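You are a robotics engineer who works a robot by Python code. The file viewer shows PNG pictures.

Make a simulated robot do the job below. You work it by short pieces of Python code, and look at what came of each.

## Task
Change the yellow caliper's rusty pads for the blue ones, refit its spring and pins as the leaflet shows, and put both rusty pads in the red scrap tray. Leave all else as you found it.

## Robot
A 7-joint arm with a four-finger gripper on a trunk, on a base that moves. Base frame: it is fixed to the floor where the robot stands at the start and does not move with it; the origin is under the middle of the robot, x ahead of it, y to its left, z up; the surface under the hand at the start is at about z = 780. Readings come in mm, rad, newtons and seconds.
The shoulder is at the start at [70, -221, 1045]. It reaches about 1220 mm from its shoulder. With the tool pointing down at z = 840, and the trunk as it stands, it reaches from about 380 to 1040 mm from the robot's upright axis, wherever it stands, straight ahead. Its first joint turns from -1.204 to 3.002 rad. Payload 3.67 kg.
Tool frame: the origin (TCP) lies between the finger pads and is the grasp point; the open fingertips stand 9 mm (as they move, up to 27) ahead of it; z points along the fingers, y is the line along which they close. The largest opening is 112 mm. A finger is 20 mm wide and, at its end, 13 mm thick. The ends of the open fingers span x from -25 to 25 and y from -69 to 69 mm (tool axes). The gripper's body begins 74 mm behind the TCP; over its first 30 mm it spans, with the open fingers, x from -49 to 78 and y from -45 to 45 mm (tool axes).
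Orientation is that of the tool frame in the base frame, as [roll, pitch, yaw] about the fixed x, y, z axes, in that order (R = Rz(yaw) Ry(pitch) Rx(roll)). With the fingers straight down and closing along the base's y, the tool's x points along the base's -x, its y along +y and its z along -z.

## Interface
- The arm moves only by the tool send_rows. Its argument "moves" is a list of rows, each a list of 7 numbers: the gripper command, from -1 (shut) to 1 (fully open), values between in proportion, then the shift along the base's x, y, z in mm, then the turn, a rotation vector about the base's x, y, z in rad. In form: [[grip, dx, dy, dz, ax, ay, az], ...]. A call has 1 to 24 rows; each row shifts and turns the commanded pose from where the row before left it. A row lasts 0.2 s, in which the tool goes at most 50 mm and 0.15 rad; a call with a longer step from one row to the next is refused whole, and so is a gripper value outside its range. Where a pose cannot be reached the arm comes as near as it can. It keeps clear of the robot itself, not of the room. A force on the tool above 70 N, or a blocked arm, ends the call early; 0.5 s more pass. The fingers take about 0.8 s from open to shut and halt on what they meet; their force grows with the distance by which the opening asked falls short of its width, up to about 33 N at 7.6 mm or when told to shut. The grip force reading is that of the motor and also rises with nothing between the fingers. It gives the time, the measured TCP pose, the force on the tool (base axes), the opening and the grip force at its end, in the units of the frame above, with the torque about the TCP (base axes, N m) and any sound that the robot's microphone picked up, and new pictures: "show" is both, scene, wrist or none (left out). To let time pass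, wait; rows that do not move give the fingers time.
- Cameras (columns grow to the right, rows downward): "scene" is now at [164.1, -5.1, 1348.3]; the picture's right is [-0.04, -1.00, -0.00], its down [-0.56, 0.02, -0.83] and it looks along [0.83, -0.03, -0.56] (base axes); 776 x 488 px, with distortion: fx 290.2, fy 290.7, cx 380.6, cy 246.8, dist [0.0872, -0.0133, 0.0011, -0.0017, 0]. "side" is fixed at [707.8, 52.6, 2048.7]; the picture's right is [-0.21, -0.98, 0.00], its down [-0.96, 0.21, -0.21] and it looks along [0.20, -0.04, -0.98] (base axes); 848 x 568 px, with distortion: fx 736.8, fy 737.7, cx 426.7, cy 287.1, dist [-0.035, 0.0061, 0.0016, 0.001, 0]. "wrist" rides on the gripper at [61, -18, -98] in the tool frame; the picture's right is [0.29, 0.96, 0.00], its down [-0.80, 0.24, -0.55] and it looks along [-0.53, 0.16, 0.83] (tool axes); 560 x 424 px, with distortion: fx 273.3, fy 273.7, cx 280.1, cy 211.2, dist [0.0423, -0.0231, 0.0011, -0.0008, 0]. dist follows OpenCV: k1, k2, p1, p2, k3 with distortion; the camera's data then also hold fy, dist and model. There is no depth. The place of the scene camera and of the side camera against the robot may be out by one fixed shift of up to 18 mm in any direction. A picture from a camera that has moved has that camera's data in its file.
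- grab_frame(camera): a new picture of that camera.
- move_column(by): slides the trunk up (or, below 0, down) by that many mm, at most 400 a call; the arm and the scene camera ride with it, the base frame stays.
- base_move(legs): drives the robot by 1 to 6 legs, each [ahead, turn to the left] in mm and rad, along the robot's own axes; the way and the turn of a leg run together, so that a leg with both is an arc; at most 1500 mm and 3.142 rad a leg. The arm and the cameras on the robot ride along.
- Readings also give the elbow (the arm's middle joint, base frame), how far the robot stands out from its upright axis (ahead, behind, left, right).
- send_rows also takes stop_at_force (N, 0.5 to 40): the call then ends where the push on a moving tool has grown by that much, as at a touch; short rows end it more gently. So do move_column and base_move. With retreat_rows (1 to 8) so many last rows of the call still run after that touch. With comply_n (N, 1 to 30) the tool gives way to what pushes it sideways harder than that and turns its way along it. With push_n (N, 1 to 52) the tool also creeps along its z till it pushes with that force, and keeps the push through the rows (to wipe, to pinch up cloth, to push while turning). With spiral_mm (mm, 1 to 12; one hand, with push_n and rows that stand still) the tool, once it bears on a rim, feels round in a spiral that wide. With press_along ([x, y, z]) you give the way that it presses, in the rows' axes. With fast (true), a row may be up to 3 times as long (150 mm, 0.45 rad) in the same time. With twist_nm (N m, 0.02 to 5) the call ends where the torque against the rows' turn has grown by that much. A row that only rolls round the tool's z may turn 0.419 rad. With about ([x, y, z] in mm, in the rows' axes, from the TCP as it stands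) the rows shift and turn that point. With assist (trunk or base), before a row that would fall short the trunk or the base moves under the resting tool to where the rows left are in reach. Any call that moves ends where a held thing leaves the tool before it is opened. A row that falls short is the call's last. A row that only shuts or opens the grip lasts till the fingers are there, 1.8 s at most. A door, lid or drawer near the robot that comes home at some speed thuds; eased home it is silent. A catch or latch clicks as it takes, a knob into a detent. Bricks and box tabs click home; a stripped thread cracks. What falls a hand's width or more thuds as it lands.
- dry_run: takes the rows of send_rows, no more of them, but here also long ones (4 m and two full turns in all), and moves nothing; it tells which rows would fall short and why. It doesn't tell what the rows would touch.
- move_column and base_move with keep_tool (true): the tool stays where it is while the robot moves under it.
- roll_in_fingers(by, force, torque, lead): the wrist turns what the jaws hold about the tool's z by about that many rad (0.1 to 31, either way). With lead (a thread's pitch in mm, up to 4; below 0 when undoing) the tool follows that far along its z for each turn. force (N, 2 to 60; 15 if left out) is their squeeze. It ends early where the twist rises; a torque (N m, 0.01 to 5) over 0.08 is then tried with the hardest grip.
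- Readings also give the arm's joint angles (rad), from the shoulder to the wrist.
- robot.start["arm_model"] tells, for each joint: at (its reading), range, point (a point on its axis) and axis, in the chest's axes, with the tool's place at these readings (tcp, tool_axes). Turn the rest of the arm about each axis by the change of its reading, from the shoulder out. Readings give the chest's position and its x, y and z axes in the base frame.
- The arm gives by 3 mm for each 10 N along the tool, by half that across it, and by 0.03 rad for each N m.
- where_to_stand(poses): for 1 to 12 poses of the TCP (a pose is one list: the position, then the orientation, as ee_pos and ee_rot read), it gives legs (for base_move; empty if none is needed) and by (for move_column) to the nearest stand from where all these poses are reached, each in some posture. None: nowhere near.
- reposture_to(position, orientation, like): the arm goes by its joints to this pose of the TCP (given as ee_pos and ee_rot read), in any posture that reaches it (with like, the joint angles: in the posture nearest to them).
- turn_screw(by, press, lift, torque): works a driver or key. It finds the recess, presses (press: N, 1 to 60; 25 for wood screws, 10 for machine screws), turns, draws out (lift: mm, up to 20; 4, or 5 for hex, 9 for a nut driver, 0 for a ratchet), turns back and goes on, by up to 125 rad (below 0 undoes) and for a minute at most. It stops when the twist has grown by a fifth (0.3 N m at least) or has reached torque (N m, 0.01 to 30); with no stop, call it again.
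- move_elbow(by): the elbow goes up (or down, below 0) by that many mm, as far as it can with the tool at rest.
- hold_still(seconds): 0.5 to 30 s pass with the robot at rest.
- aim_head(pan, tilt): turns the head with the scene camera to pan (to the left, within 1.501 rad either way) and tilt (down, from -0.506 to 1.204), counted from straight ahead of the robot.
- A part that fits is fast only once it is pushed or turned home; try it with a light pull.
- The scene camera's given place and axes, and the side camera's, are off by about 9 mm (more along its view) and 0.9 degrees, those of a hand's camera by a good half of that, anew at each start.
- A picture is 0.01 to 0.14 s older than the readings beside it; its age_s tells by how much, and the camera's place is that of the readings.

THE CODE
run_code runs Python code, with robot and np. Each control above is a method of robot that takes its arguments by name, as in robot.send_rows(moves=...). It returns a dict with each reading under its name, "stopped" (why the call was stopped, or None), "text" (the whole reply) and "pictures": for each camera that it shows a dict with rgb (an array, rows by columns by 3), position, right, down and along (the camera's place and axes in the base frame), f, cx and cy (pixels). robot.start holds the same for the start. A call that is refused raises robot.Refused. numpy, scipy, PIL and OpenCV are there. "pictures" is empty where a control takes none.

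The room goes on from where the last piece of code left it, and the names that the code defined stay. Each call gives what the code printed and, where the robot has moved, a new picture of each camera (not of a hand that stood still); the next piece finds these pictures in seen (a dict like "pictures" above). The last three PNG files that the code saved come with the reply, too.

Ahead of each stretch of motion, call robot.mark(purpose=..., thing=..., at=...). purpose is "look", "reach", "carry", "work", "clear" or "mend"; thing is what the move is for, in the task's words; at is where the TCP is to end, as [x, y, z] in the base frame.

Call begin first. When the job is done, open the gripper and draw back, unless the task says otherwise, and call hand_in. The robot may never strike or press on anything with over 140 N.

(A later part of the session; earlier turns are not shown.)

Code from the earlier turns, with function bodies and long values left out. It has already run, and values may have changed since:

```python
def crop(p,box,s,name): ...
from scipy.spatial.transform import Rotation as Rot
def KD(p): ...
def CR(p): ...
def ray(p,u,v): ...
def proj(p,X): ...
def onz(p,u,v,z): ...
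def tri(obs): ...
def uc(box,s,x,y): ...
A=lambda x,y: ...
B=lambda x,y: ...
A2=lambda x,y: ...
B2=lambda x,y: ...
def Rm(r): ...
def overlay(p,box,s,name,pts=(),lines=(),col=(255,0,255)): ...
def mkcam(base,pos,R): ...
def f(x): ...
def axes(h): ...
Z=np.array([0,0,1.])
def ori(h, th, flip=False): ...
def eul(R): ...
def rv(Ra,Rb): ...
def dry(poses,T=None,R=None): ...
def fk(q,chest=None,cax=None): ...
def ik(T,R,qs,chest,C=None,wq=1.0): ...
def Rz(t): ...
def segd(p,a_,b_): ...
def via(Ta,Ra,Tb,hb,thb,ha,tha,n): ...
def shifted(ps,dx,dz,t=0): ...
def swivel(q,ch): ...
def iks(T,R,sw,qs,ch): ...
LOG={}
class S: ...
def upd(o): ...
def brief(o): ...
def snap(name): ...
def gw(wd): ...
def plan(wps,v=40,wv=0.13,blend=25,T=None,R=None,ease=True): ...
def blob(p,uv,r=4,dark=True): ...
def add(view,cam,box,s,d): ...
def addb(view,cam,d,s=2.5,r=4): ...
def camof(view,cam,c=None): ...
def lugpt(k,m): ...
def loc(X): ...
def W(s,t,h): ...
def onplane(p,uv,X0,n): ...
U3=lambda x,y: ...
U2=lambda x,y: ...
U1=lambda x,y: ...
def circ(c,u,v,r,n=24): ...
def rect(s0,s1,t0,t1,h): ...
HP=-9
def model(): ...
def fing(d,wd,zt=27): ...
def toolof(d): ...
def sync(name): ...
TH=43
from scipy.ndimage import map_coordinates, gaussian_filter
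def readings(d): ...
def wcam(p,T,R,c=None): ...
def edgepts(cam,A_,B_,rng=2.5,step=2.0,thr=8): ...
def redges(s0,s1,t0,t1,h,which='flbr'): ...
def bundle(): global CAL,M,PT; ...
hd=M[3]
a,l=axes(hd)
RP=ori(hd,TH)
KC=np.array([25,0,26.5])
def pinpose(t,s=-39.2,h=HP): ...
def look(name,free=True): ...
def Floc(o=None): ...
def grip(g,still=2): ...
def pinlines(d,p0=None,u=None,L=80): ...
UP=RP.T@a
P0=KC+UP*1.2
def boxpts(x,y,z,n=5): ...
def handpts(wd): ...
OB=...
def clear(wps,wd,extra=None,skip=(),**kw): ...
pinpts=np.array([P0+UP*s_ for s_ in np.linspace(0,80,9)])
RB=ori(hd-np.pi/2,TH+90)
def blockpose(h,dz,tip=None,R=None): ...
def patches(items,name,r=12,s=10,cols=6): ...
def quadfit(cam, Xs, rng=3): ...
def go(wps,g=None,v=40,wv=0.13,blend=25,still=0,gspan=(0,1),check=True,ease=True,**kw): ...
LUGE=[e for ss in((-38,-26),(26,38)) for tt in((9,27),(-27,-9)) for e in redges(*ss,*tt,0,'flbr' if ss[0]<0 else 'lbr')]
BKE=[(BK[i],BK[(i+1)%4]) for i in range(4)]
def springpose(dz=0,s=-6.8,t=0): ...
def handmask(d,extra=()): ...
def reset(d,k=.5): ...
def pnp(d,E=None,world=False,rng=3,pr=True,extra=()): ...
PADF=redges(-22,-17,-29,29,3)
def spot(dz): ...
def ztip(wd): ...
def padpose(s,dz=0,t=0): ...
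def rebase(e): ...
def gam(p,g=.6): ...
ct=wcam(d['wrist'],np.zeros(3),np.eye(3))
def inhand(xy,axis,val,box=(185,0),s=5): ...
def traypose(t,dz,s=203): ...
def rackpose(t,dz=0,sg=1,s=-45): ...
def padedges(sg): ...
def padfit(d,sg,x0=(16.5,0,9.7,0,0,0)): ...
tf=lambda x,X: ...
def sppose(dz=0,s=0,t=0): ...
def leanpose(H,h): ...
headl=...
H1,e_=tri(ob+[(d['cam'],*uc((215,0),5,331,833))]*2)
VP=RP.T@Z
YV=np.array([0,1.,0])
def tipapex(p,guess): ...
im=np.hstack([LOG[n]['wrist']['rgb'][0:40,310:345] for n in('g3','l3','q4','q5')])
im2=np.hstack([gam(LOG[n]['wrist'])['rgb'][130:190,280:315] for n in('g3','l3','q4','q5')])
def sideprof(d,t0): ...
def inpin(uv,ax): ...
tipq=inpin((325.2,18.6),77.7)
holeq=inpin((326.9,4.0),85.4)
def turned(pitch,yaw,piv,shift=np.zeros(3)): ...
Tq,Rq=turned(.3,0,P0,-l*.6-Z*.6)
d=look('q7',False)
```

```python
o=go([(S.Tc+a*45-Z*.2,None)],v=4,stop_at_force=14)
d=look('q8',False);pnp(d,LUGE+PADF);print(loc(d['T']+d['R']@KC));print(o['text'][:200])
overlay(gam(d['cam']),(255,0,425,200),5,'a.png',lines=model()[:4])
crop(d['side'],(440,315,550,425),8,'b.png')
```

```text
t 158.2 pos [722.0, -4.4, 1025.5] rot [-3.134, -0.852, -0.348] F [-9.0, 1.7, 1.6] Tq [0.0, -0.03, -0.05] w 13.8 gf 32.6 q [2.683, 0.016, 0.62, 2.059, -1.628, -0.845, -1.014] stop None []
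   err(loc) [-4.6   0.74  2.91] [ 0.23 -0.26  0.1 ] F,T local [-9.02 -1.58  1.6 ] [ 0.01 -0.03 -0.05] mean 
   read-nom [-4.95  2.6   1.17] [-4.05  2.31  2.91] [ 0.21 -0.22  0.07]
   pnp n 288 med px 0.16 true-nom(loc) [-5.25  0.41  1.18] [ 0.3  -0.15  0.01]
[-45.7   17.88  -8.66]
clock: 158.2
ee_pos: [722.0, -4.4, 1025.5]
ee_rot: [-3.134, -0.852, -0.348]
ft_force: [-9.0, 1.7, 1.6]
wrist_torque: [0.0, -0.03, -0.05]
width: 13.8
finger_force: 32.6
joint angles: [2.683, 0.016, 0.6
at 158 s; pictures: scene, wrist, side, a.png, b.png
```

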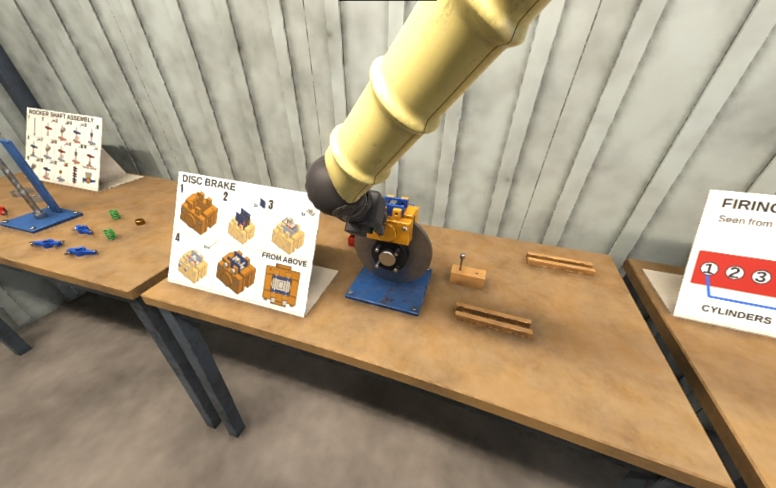

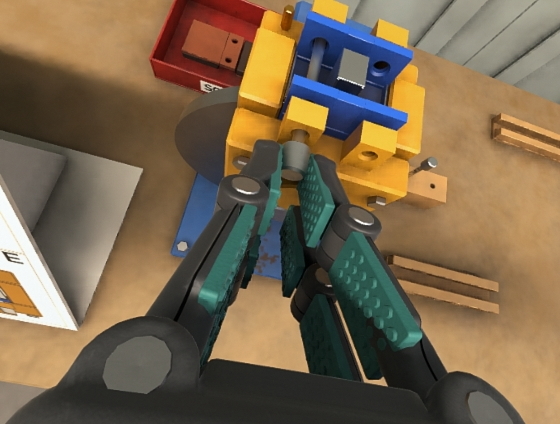

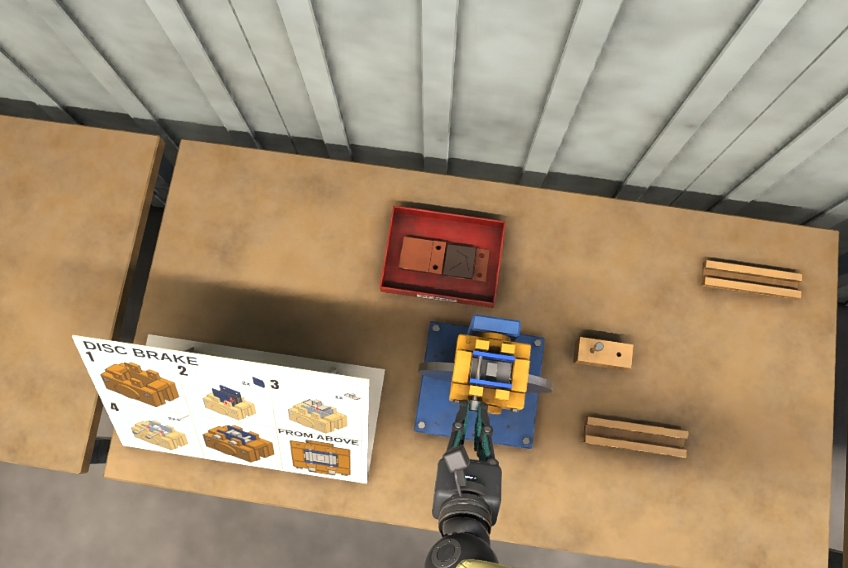

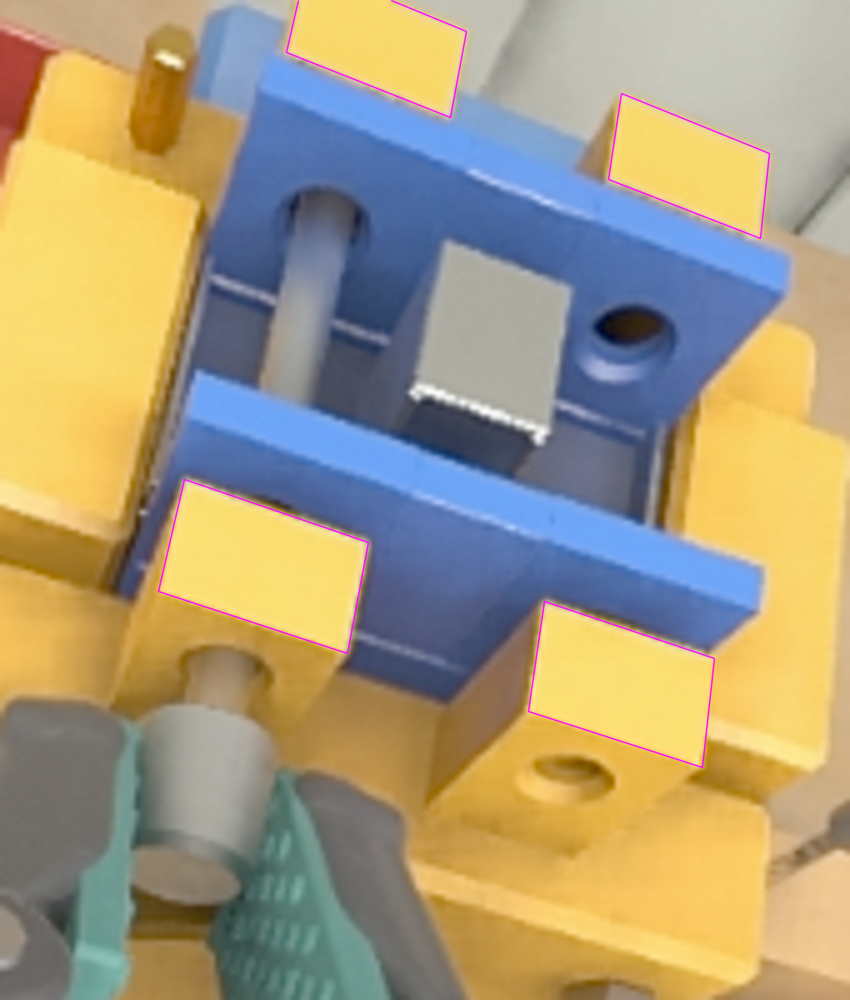

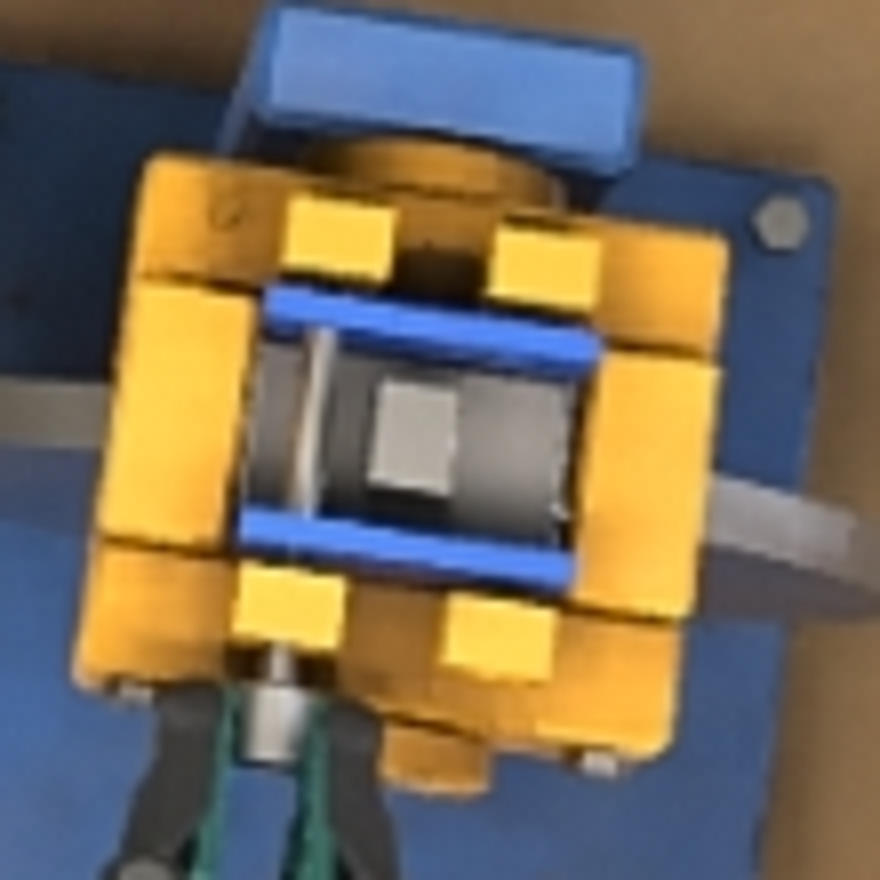

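```python
o=go([(S.Tc+a*11.5-Z*1.0-l*.2,None)],v=2.5,still=2)
d=look('q9',False);pnp(d,LUGE+PADF);print(loc(d['T']+d['R']@KC));print(o['text'])
im=np.hstack([gam(LOG[n]['wrist'])['rgb'][95:190,265:335] for n in('g1','l2','q9')]);crop(im,(0,0,210,95),7,'a.png')
im=np.hstack([LOG[n]['side']['rgb'][325:420,450:535] for n in('l2','q9')]);crop(im,(0,0,170,95),8,'b.png')
```

```text
t 159.9 pos [728.7, -7.4, 1026.2] rot [-3.134, -0.85, -0.349] F [-21.4, 6.2, 1.5] Tq [-0.01, -0.05, -0.11] w 13.8 gf 32.6 q [2.676, 0.016, 0.609, 2.046, -1.628, -0.838, -1.025] stop None ['heard: snap']
   err(loc) [-8.78  0.49  4.61] [ 0.27 -0.15  0.04] F,T local [-22.21  -1.73   1.5 ] [ 0.01 -0.05 -0.11] mean [-21.42  -2.31   0.62]
   read-nom [-9.11  4.74  1.55] [-8.04  3.55  4.61] [ 0.28 -0.1   0.04]
   pnp n 316 med px 0.15 true-nom(loc) [-9.37  0.73  2.53] [ 0.34 -0.05 -0.03]
[-38.31  17.98  -8.37]
clock: 159.9
ee_pos: [728.7, -7.4, 1026.2]
ee_rot: [-3.134, -0.85, -0.349]
ft_force: [-21.4, 6.2, 1.5]
mean force: [-20.86, 5.38, 0.62]
wrist_torque: [-0.01, -0.05, -0.11]
width: 13.8
finger_force: 32.6
joint angles: [2.676, 0.016, 0.609, 2.046, -1.628, -0.838, -1.025]
elbow: [330.4, -210.6, 1498.9]
joints allow a turn about the tool's z of: [4.014, -1.92]
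trunk travel left (down, up): [-494.0, 346.0]
robot x, y, heading: [2.8, -0.0, 0.001]
stands out: [769.0, 280.0, 300.0, 302.0]
chest position: [-1.2, 0.3, 1045.8]
chest axes: [[1.0, 0.0003, 0.0016], [-0.0003, 1.0, -0.0004], [-0.0016, 0.0004, 1.0]]
head pan, tilt: [-0.042, 0.592]
heard: snap
at 160 s; pictures: scene, wrist, side, a.png, b.png
```

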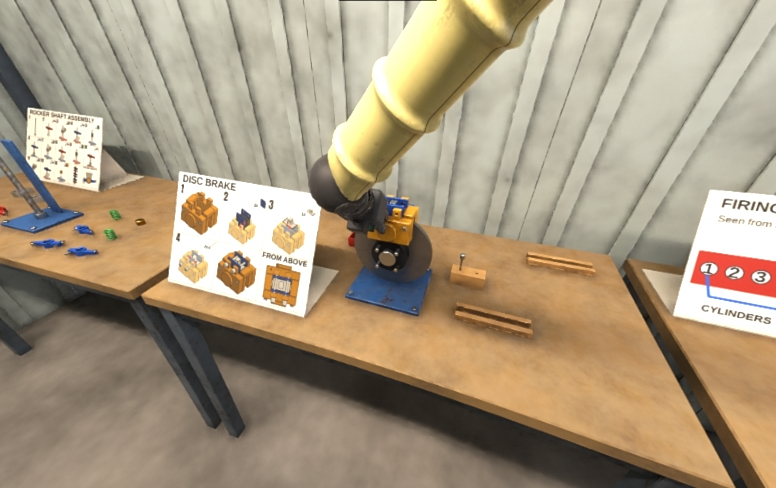

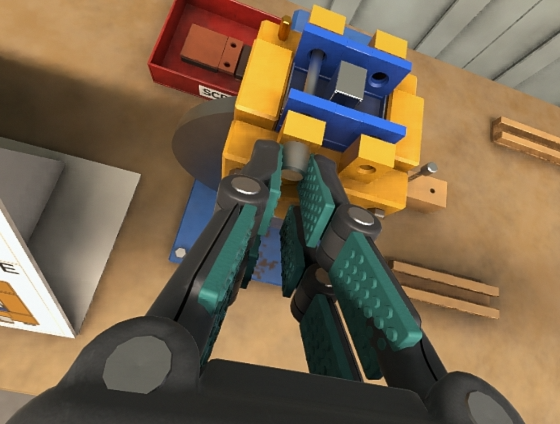

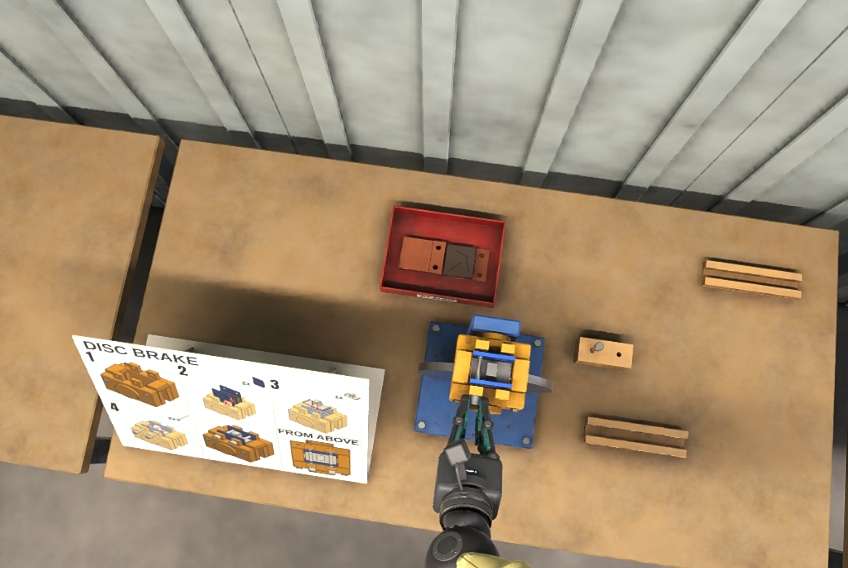

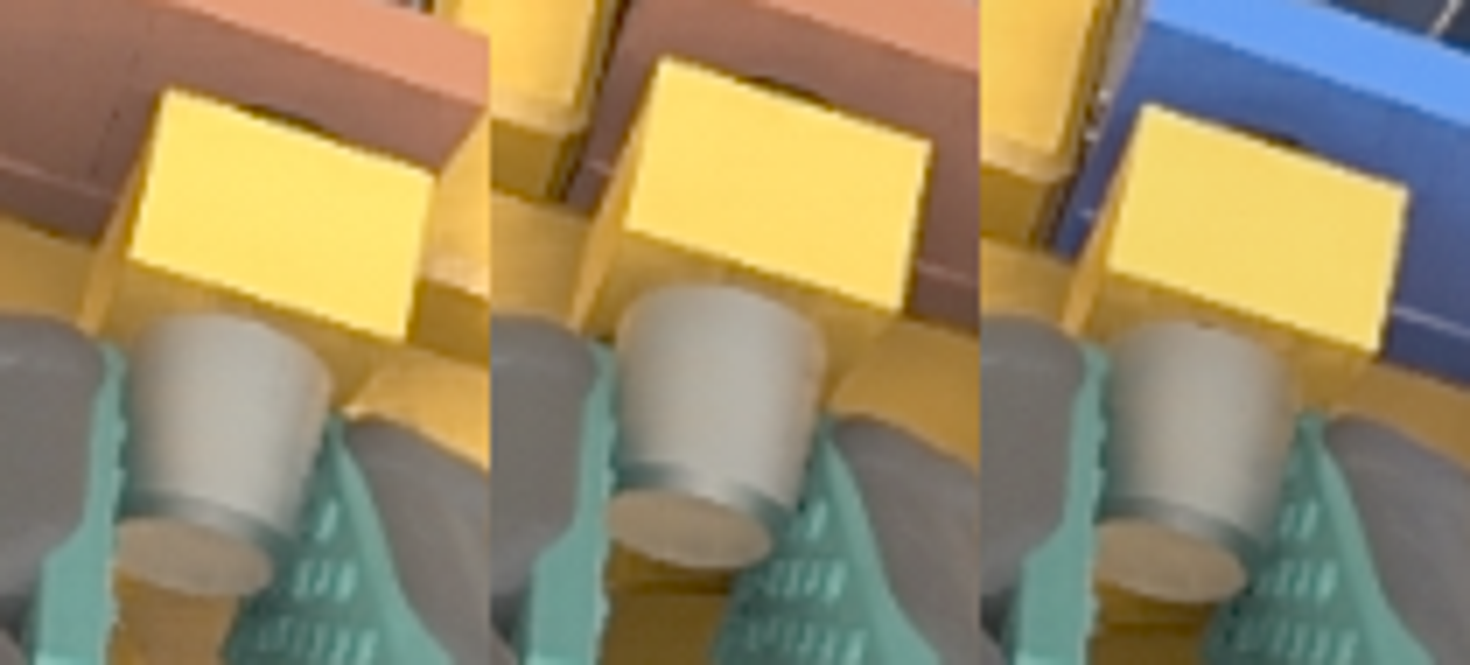

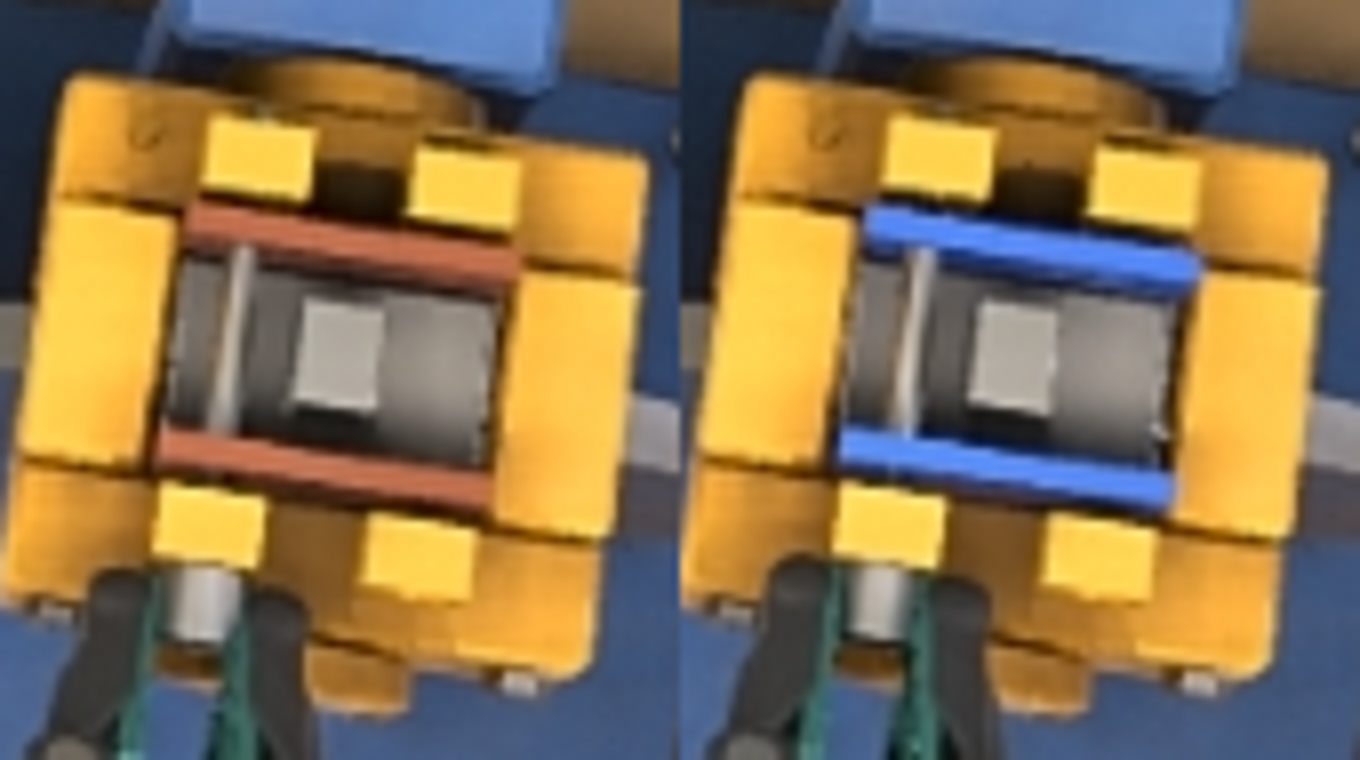

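```python
robot.mark(purpose='work',thing='left pin: light pull to check it holds',at=(S.Tc-a*10.3+Z*1.5).tolist())
o=go([(S.Tc-a*10.3+Z*1.5+l*.1,None)],v=3.5,still=3)
d=look('q10',False);pnp(d,LUGE+PADF);print(loc(d['T']+d['R']@KC))
im=np.hstack([gam(LOG[n]['wrist'])['rgb'][95:190,265:335] for n in('l2','q9','q10')]);crop(im,(0,0,210,95),7,'a.png')
im=np.hstack([LOG[n]['side']['rgb'][325:420,450:535] for n in('l2','q10')]);crop(im,(0,0,170,95),8,'b.png')
```

```text
t 161.4 pos [728.5, -7.6, 1026.0] rot [-3.132, -0.853, -0.351] F [5.4, -0.9, 3.4] Tq [-0.01, -0.08, 0.04] w 13.8 gf 32.6 q [2.681, 0.014, 0.609, 2.051, -1.635, -0.836, -1.016] stop None []
   err(loc) [1.41 0.13 2.91] [ 0.28 -0.34  0.01] F,T local [5.37 1.06 3.4 ] [ 0.02 -0.08  0.04] mean [5.62 0.96 3.08]
   read-nom [0.32 1.62 0.85] [ 1.36 -0.37  2.91] [ 0.2  -0.31  0.07]
   pnp n 316 med px 0.16 true-nom(loc) [0.9  0.42 0.83] [ 0.33 -0.24  0.07]
[-38.35  17.84  -8.44]
at 161 s; pictures: scene, wrist, side, a.png, b.png
```

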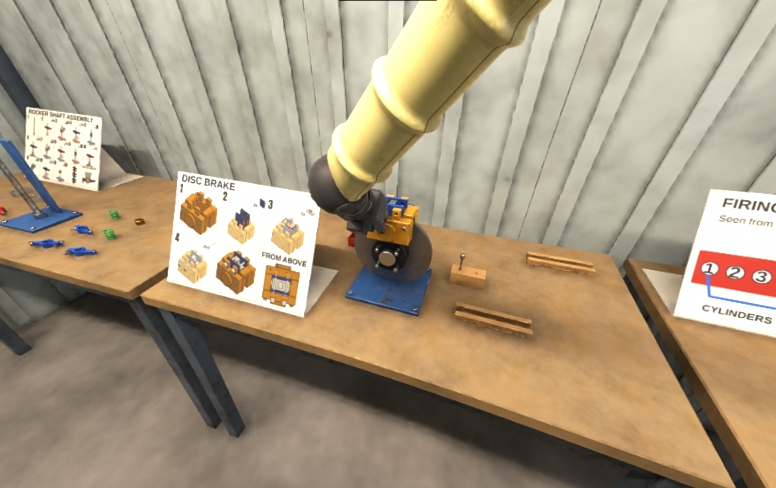

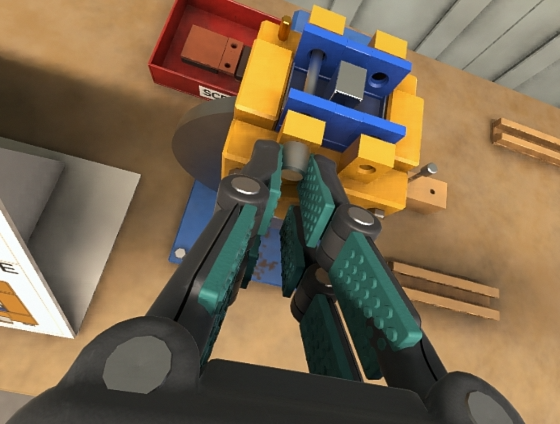

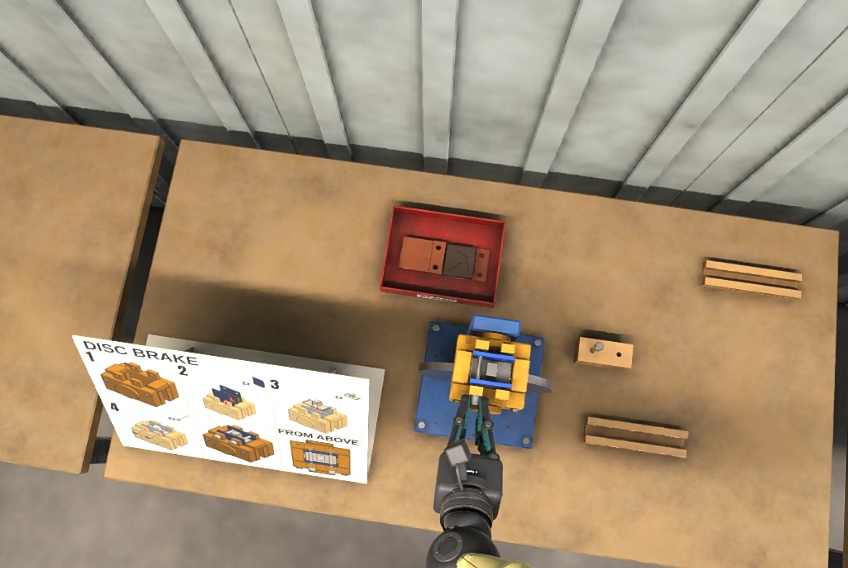

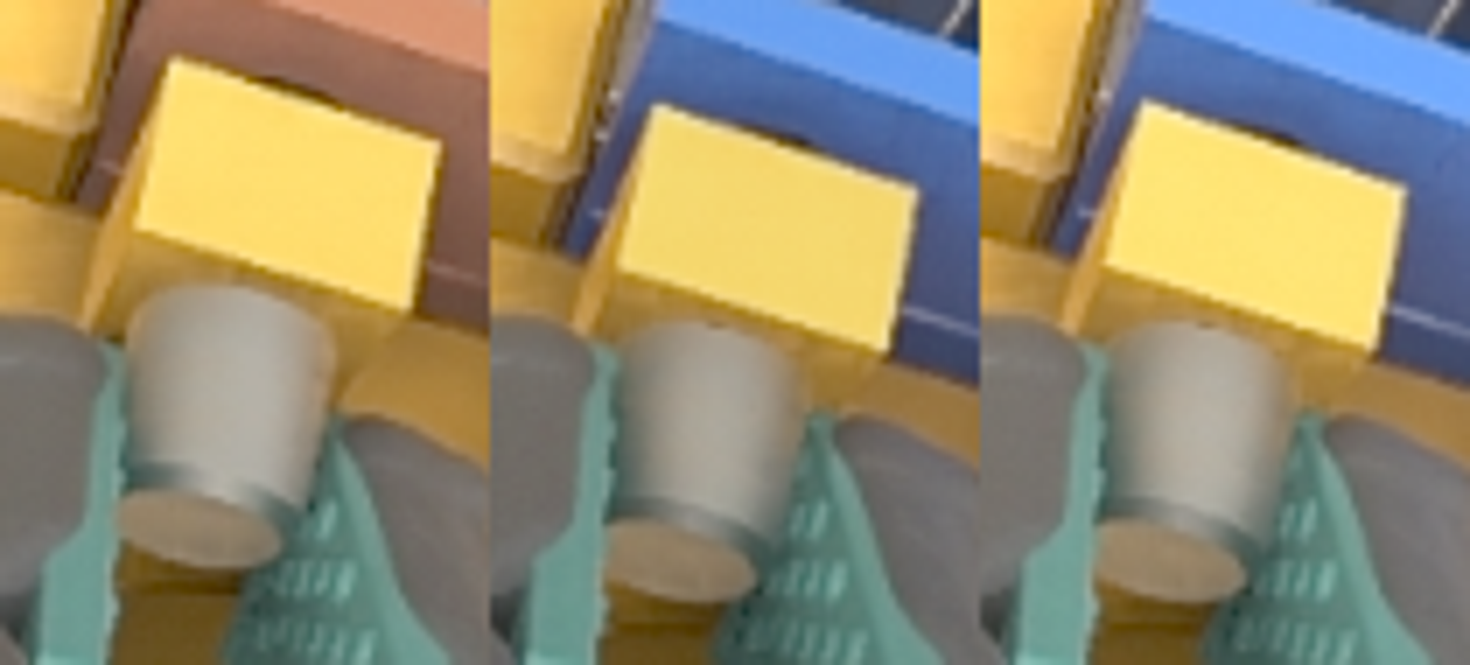

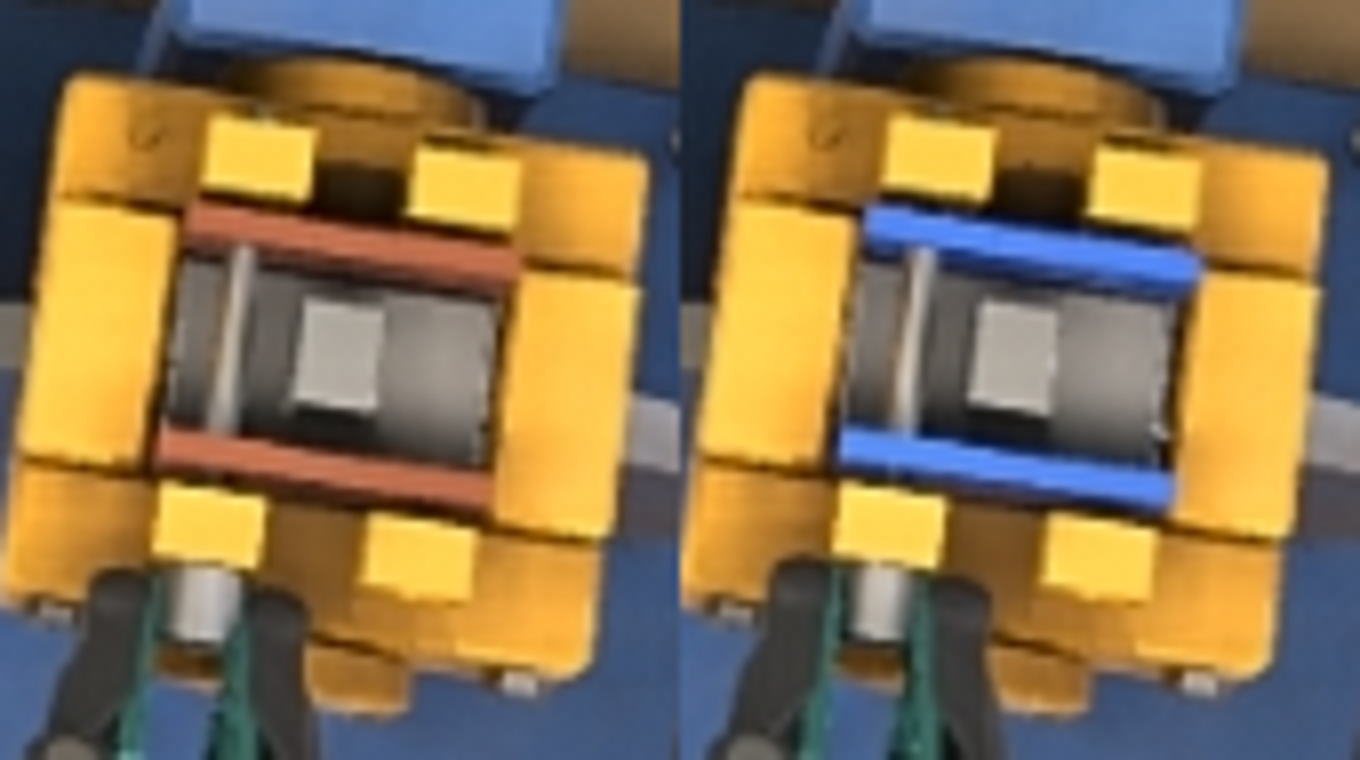

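```python
robot.mark(purpose='clear',thing='left pin in the caliper',at=pinpose(18,-85,HP+28).tolist())
grip(gw(23),0)
T1,RB1,u1=leanpose(H1,'h1');T1=T1+Z*.5
wp=[(pinpose(18,-85,HP+22),RP),(W(-120,-150,15),ori(hd-.7,TH+40)),(T1+Z*75,RB1),(T1+Z*18,RB1)]
if clear(wp,23,skip=('pin1','lugsF','body','cover'))>6:
    robot.mark(purpose='reach',thing='right pin in the block',at=T1.tolist())
    go(wp,blend=20);d=look('v1');e=np.array([a,l,Z])@pnp(d,BKE,True)
    overlay(gam(d['cam']),(215,0,385,200),5,'a.png',lines=headl(H1,u1)+[circ(PT[h],a,l,4) for h in('h1','h2')])
    im=np.hstack([LOG[n]['side']['rgb'][325:420,450:535] for n in('b1','v1')]);crop(im,(0,0,170,95),8,'b.png')
```

```text
t 162.4 pos [728.7, -7.8, 1025.9] rot [-3.132, -0.853, -0.351] F [-0.2, -0.1, 0.3] Tq [-0.01, -0.02, 0.0] w 22.9 gf 0.0 q [2.681, 0.014, 0.609, 2.051, -1.634, -0.834, -1.018] stop None []
   F,T local [-0.15 -0.16  0.3 ] [-0.   -0.02  0.  ]
clear {'bridgeL': 22.8, 'bridgeR': 32.0, 'disc': 15.6, 'padF': 21.2}
t 167.2 pos [804.7, -240.1, 916.9] rot [3.138, 0.747, -1.933] F [0.3, 0.5, -0.6] Tq [0.01, 0.01, 0.01] w 22.9 gf 0.1 q [2.271, 0.866, 0.642, 1.744, -0.466, -0.656, -1.077] stop None []
   err(loc) [-0.91  3.12  1.76] [-0.11  0.03 -0.  ] F,T local [ 0.1   0.57 -0.6 ] [0.01 0.01 0.01] mean 
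   read-nom [-0.02  2.74  0.5 ] [0.25 3.24 1.76] [-0.07 -0.06 -0.04]
   pnp n 140 med px 0.05 true-nom(loc) [-1.92  1.81  1.09] [-0.05 -0.06 -0.04]
at 167 s; pictures: scene, wrist, side, a.png, b.png
```

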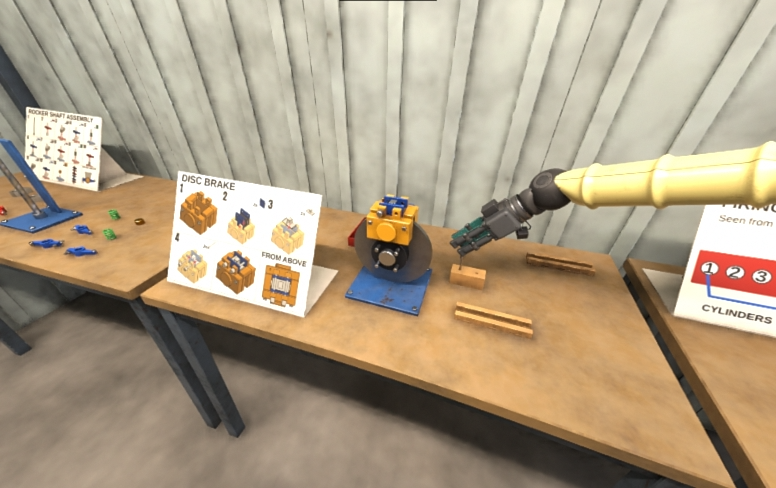

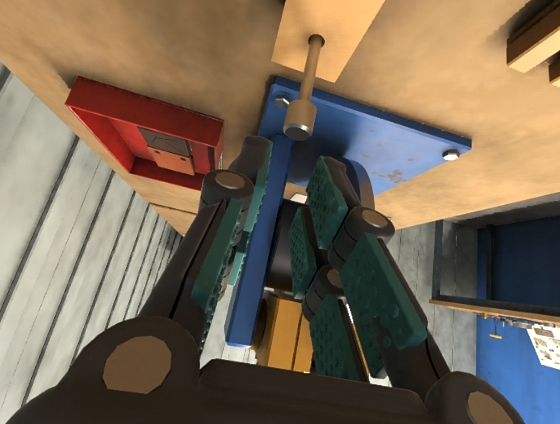

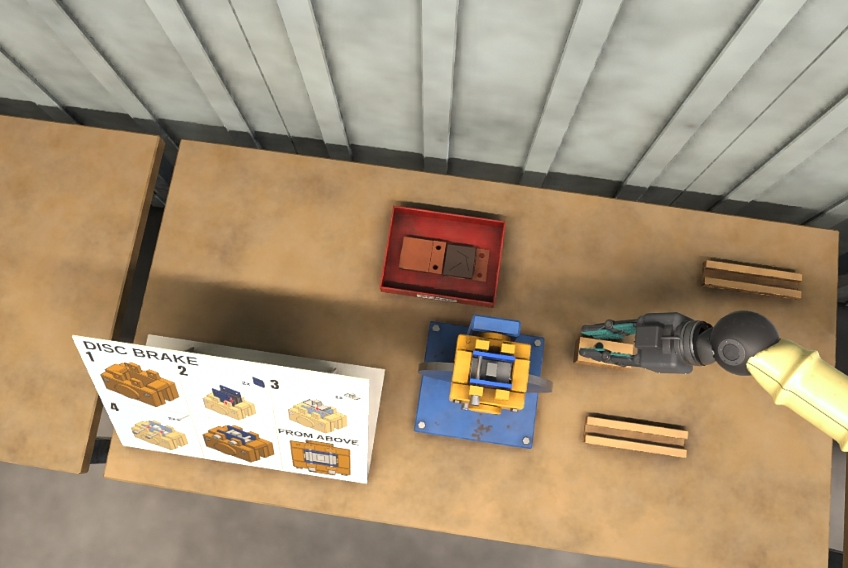

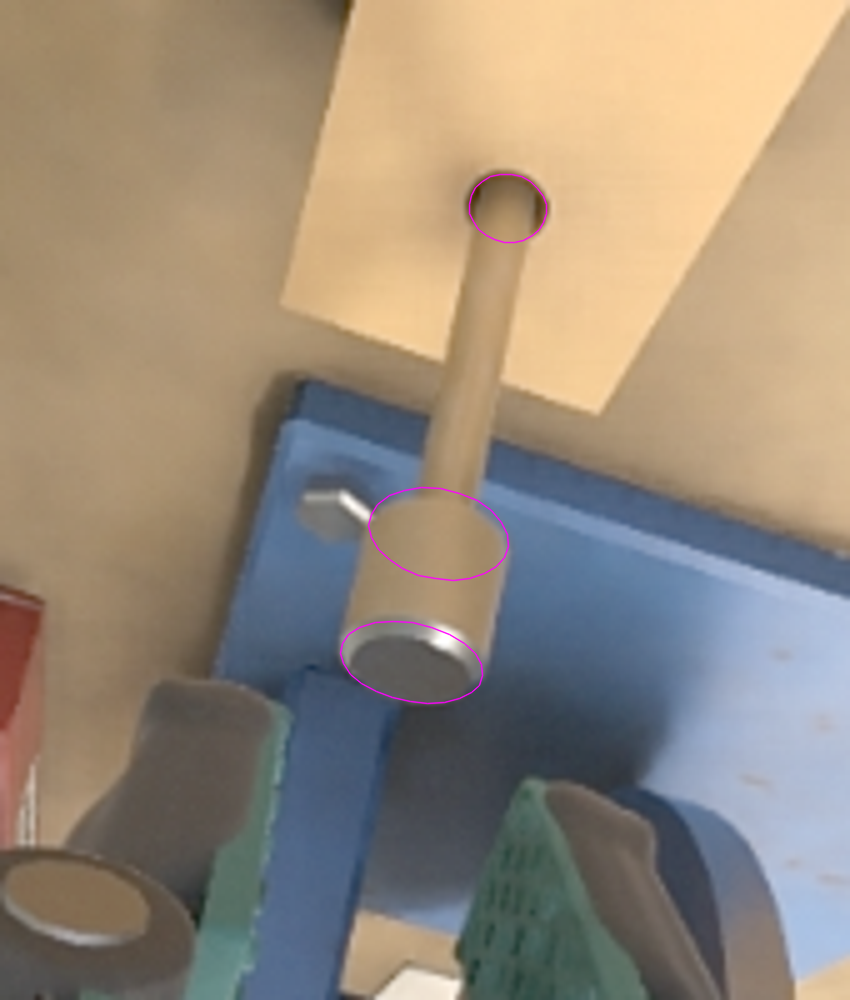

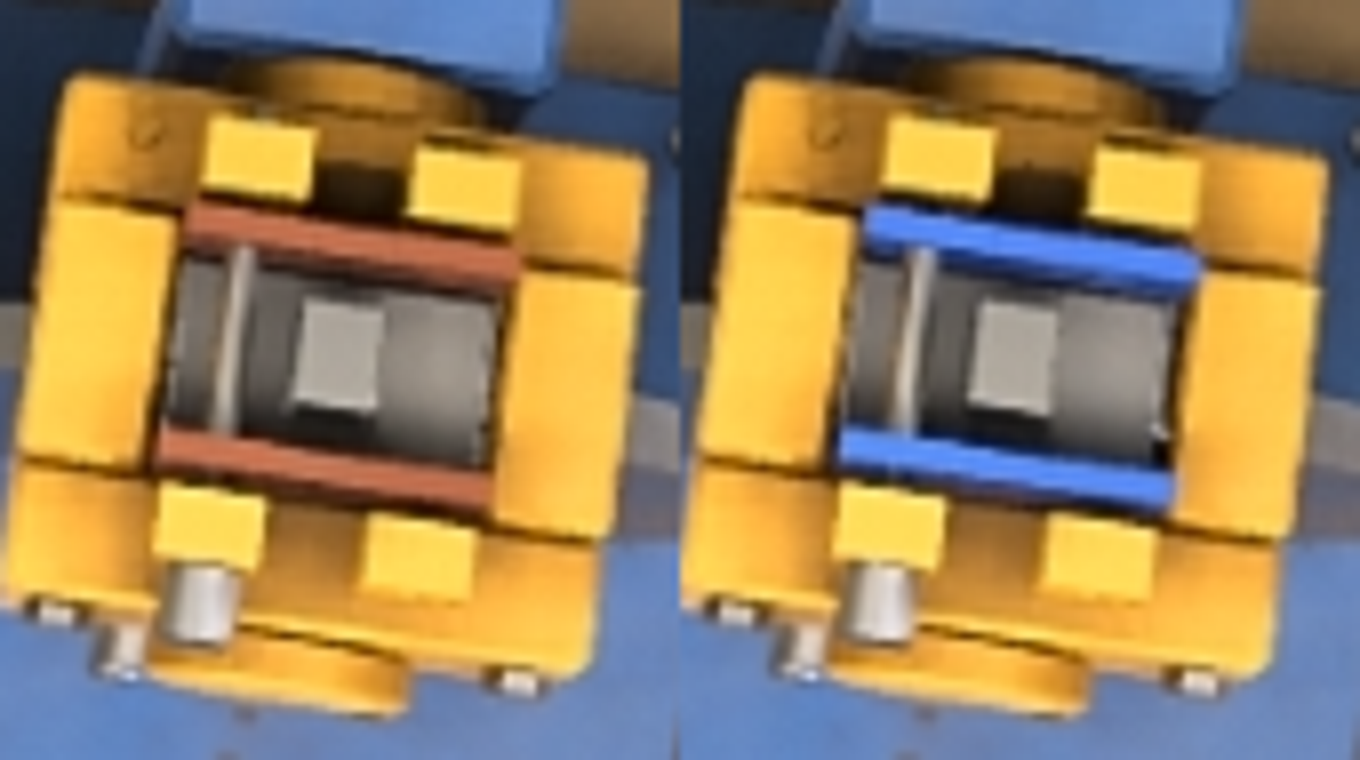

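```python
go([(T1-(a*e[0]+l*e[1]+Z*e[2])*.6+l*.6,RB1)],v=6)
d=look('v2');pnp(d,BKE,True);print(np.array([a,l,Z])@(d['T']-T1))
grip(-1,0);look('v3',False)
if 12<S.o['width']<16:
    robot.mark(purpose='carry',thing='right pin to the right hole of the caliper',at=pinpose(-18,-39.2-90).tolist())
    go([(S.Tc-u1*50,RB1)],v=10);look('v4')
    OB.pop('pin1');OB['headL']=((-53,-38),(11,25),(-16,-1))
    wp=[(S.Tc+Z*60-a*10-l*10,RB),(W(-186,-150,18),ori(hd-.7,TH+40)),(pinpose(-18,-39.2-112),RP),(pinpose(-18,-39.2-89),RP)]
    if clear(wp,14,pinpts)>4:
        go(wp);d=look('v5');sideprof(d,-18)
        im=np.hstack([LOG[n]['wrist']['rgb'][0:40,310:345] for n in('g3','q5','v4','v5')]);im2=np.hstack([gam(LOG[n]['wrist'])['rgb'][130:190,280:315] for n in('g3','q5','v4','v5')])
        crop(np.vstack([im,im2]),(0,0,140,100),10,'a.png')
        overlay(camof(d,'side'),(450,380,550,490),8,'b.png',lines=model()[:4]+pinlines(d))
```

```text
t 168.6 pos [803.2, -242.9, 897.8] rot [3.138, 0.747, -1.933] F [0.3, 0.4, 0.1] Tq [0.0, 0.0, -0.02] w 22.9 gf 0.0 q [2.244, 0.867, 0.642, 1.742, -0.468, -0.639, -1.094] stop None []
   err(loc) [-2.47  0.46  1.31] [-0.11  0.03 -0.  ] F,T local [0.14 0.48 0.1 ] [ 0.    0.   -0.02] mean 
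   read-nom [-0.85  2.39  0.77] [-2.15  1.3   1.31] [-0.1  0.  -0. ]
   pnp n 169 med px 0.06 true-nom(loc) [-1.98  1.05  1.64] [-0.09 -0.02 -0.04]
[-0.83  0.57  0.99]
t 169.2 pos [803.5, -242.5, 898.2] rot [3.138, 0.747, -1.933] F [-0.5, -1.1, 0.4] Tq [-0.02, 0.02, 0.01] w 14.1 gf 32.6 q [2.244, 0.867, 0.642, 1.742, -0.468, -0.639, -1.094] stop None []
   F,T local [-0.08 -1.21  0.4 ] [-0.03  0.01  0.01]
   read-nom [-0.45  2.7   1.2 ] [-1.85  1.7   1.71] [-0.09  0.01 -0.  ]
t 171.0 pos [804.3, -242.2, 947.3] rot [3.14, 0.746, -1.936] F [-0.5, 0.6, 0.1] Tq [0.03, 0.0, -0.01] w 14.1 gf 33.1 q [2.316, 0.86, 0.639, 1.735, -0.456, -0.693, -1.056] stop None []
   err(loc) [-1.83  1.43  0.81] [-0.2  -0.03 -0.25] F,T local [-0.68  0.39  0.1 ] [ 0.03  0.01 -0.01] mean 
   read-nom [-2.8   2.89  0.46] [-1.21  1.98  0.81] [-0.14 -0.   -0.11]
clear {'body': 12.0, 'bridgeR': 28.2, 'lugsF': 9.0, 'cover': 19.7, 'disc': 27.6, 'block': 14.9, 'padF': 25.0, 'headL': 29.0}
t 175.6 pos [630.5, -6.1, 1026.4] rot [-3.138, -0.822, -0.36] F [-0.2, 1.1, 0.5] Tq [-0.01, -0.02, 0.01] w 14.1 gf 32.7 q [2.717, 0.113, 0.761, 2.229, -1.613, -0.99, -0.941] stop None []
   err(loc) [-1.87  1.85  1.83] [ 0.1  -0.14  0.14] F,T local [-0.57  0.96  0.5 ] [-0.   -0.02  0.01] mean 
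   read-nom [-3.77  2.26  1.39] [-1.1   2.39  1.83] [ 0.11 -0.03  0.14]
   side: head end s -140.75 tip s -50.05 t head -17.3 t tip -16.18
at 176 s; pictures: scene, wrist, side, a.png, b.png
```

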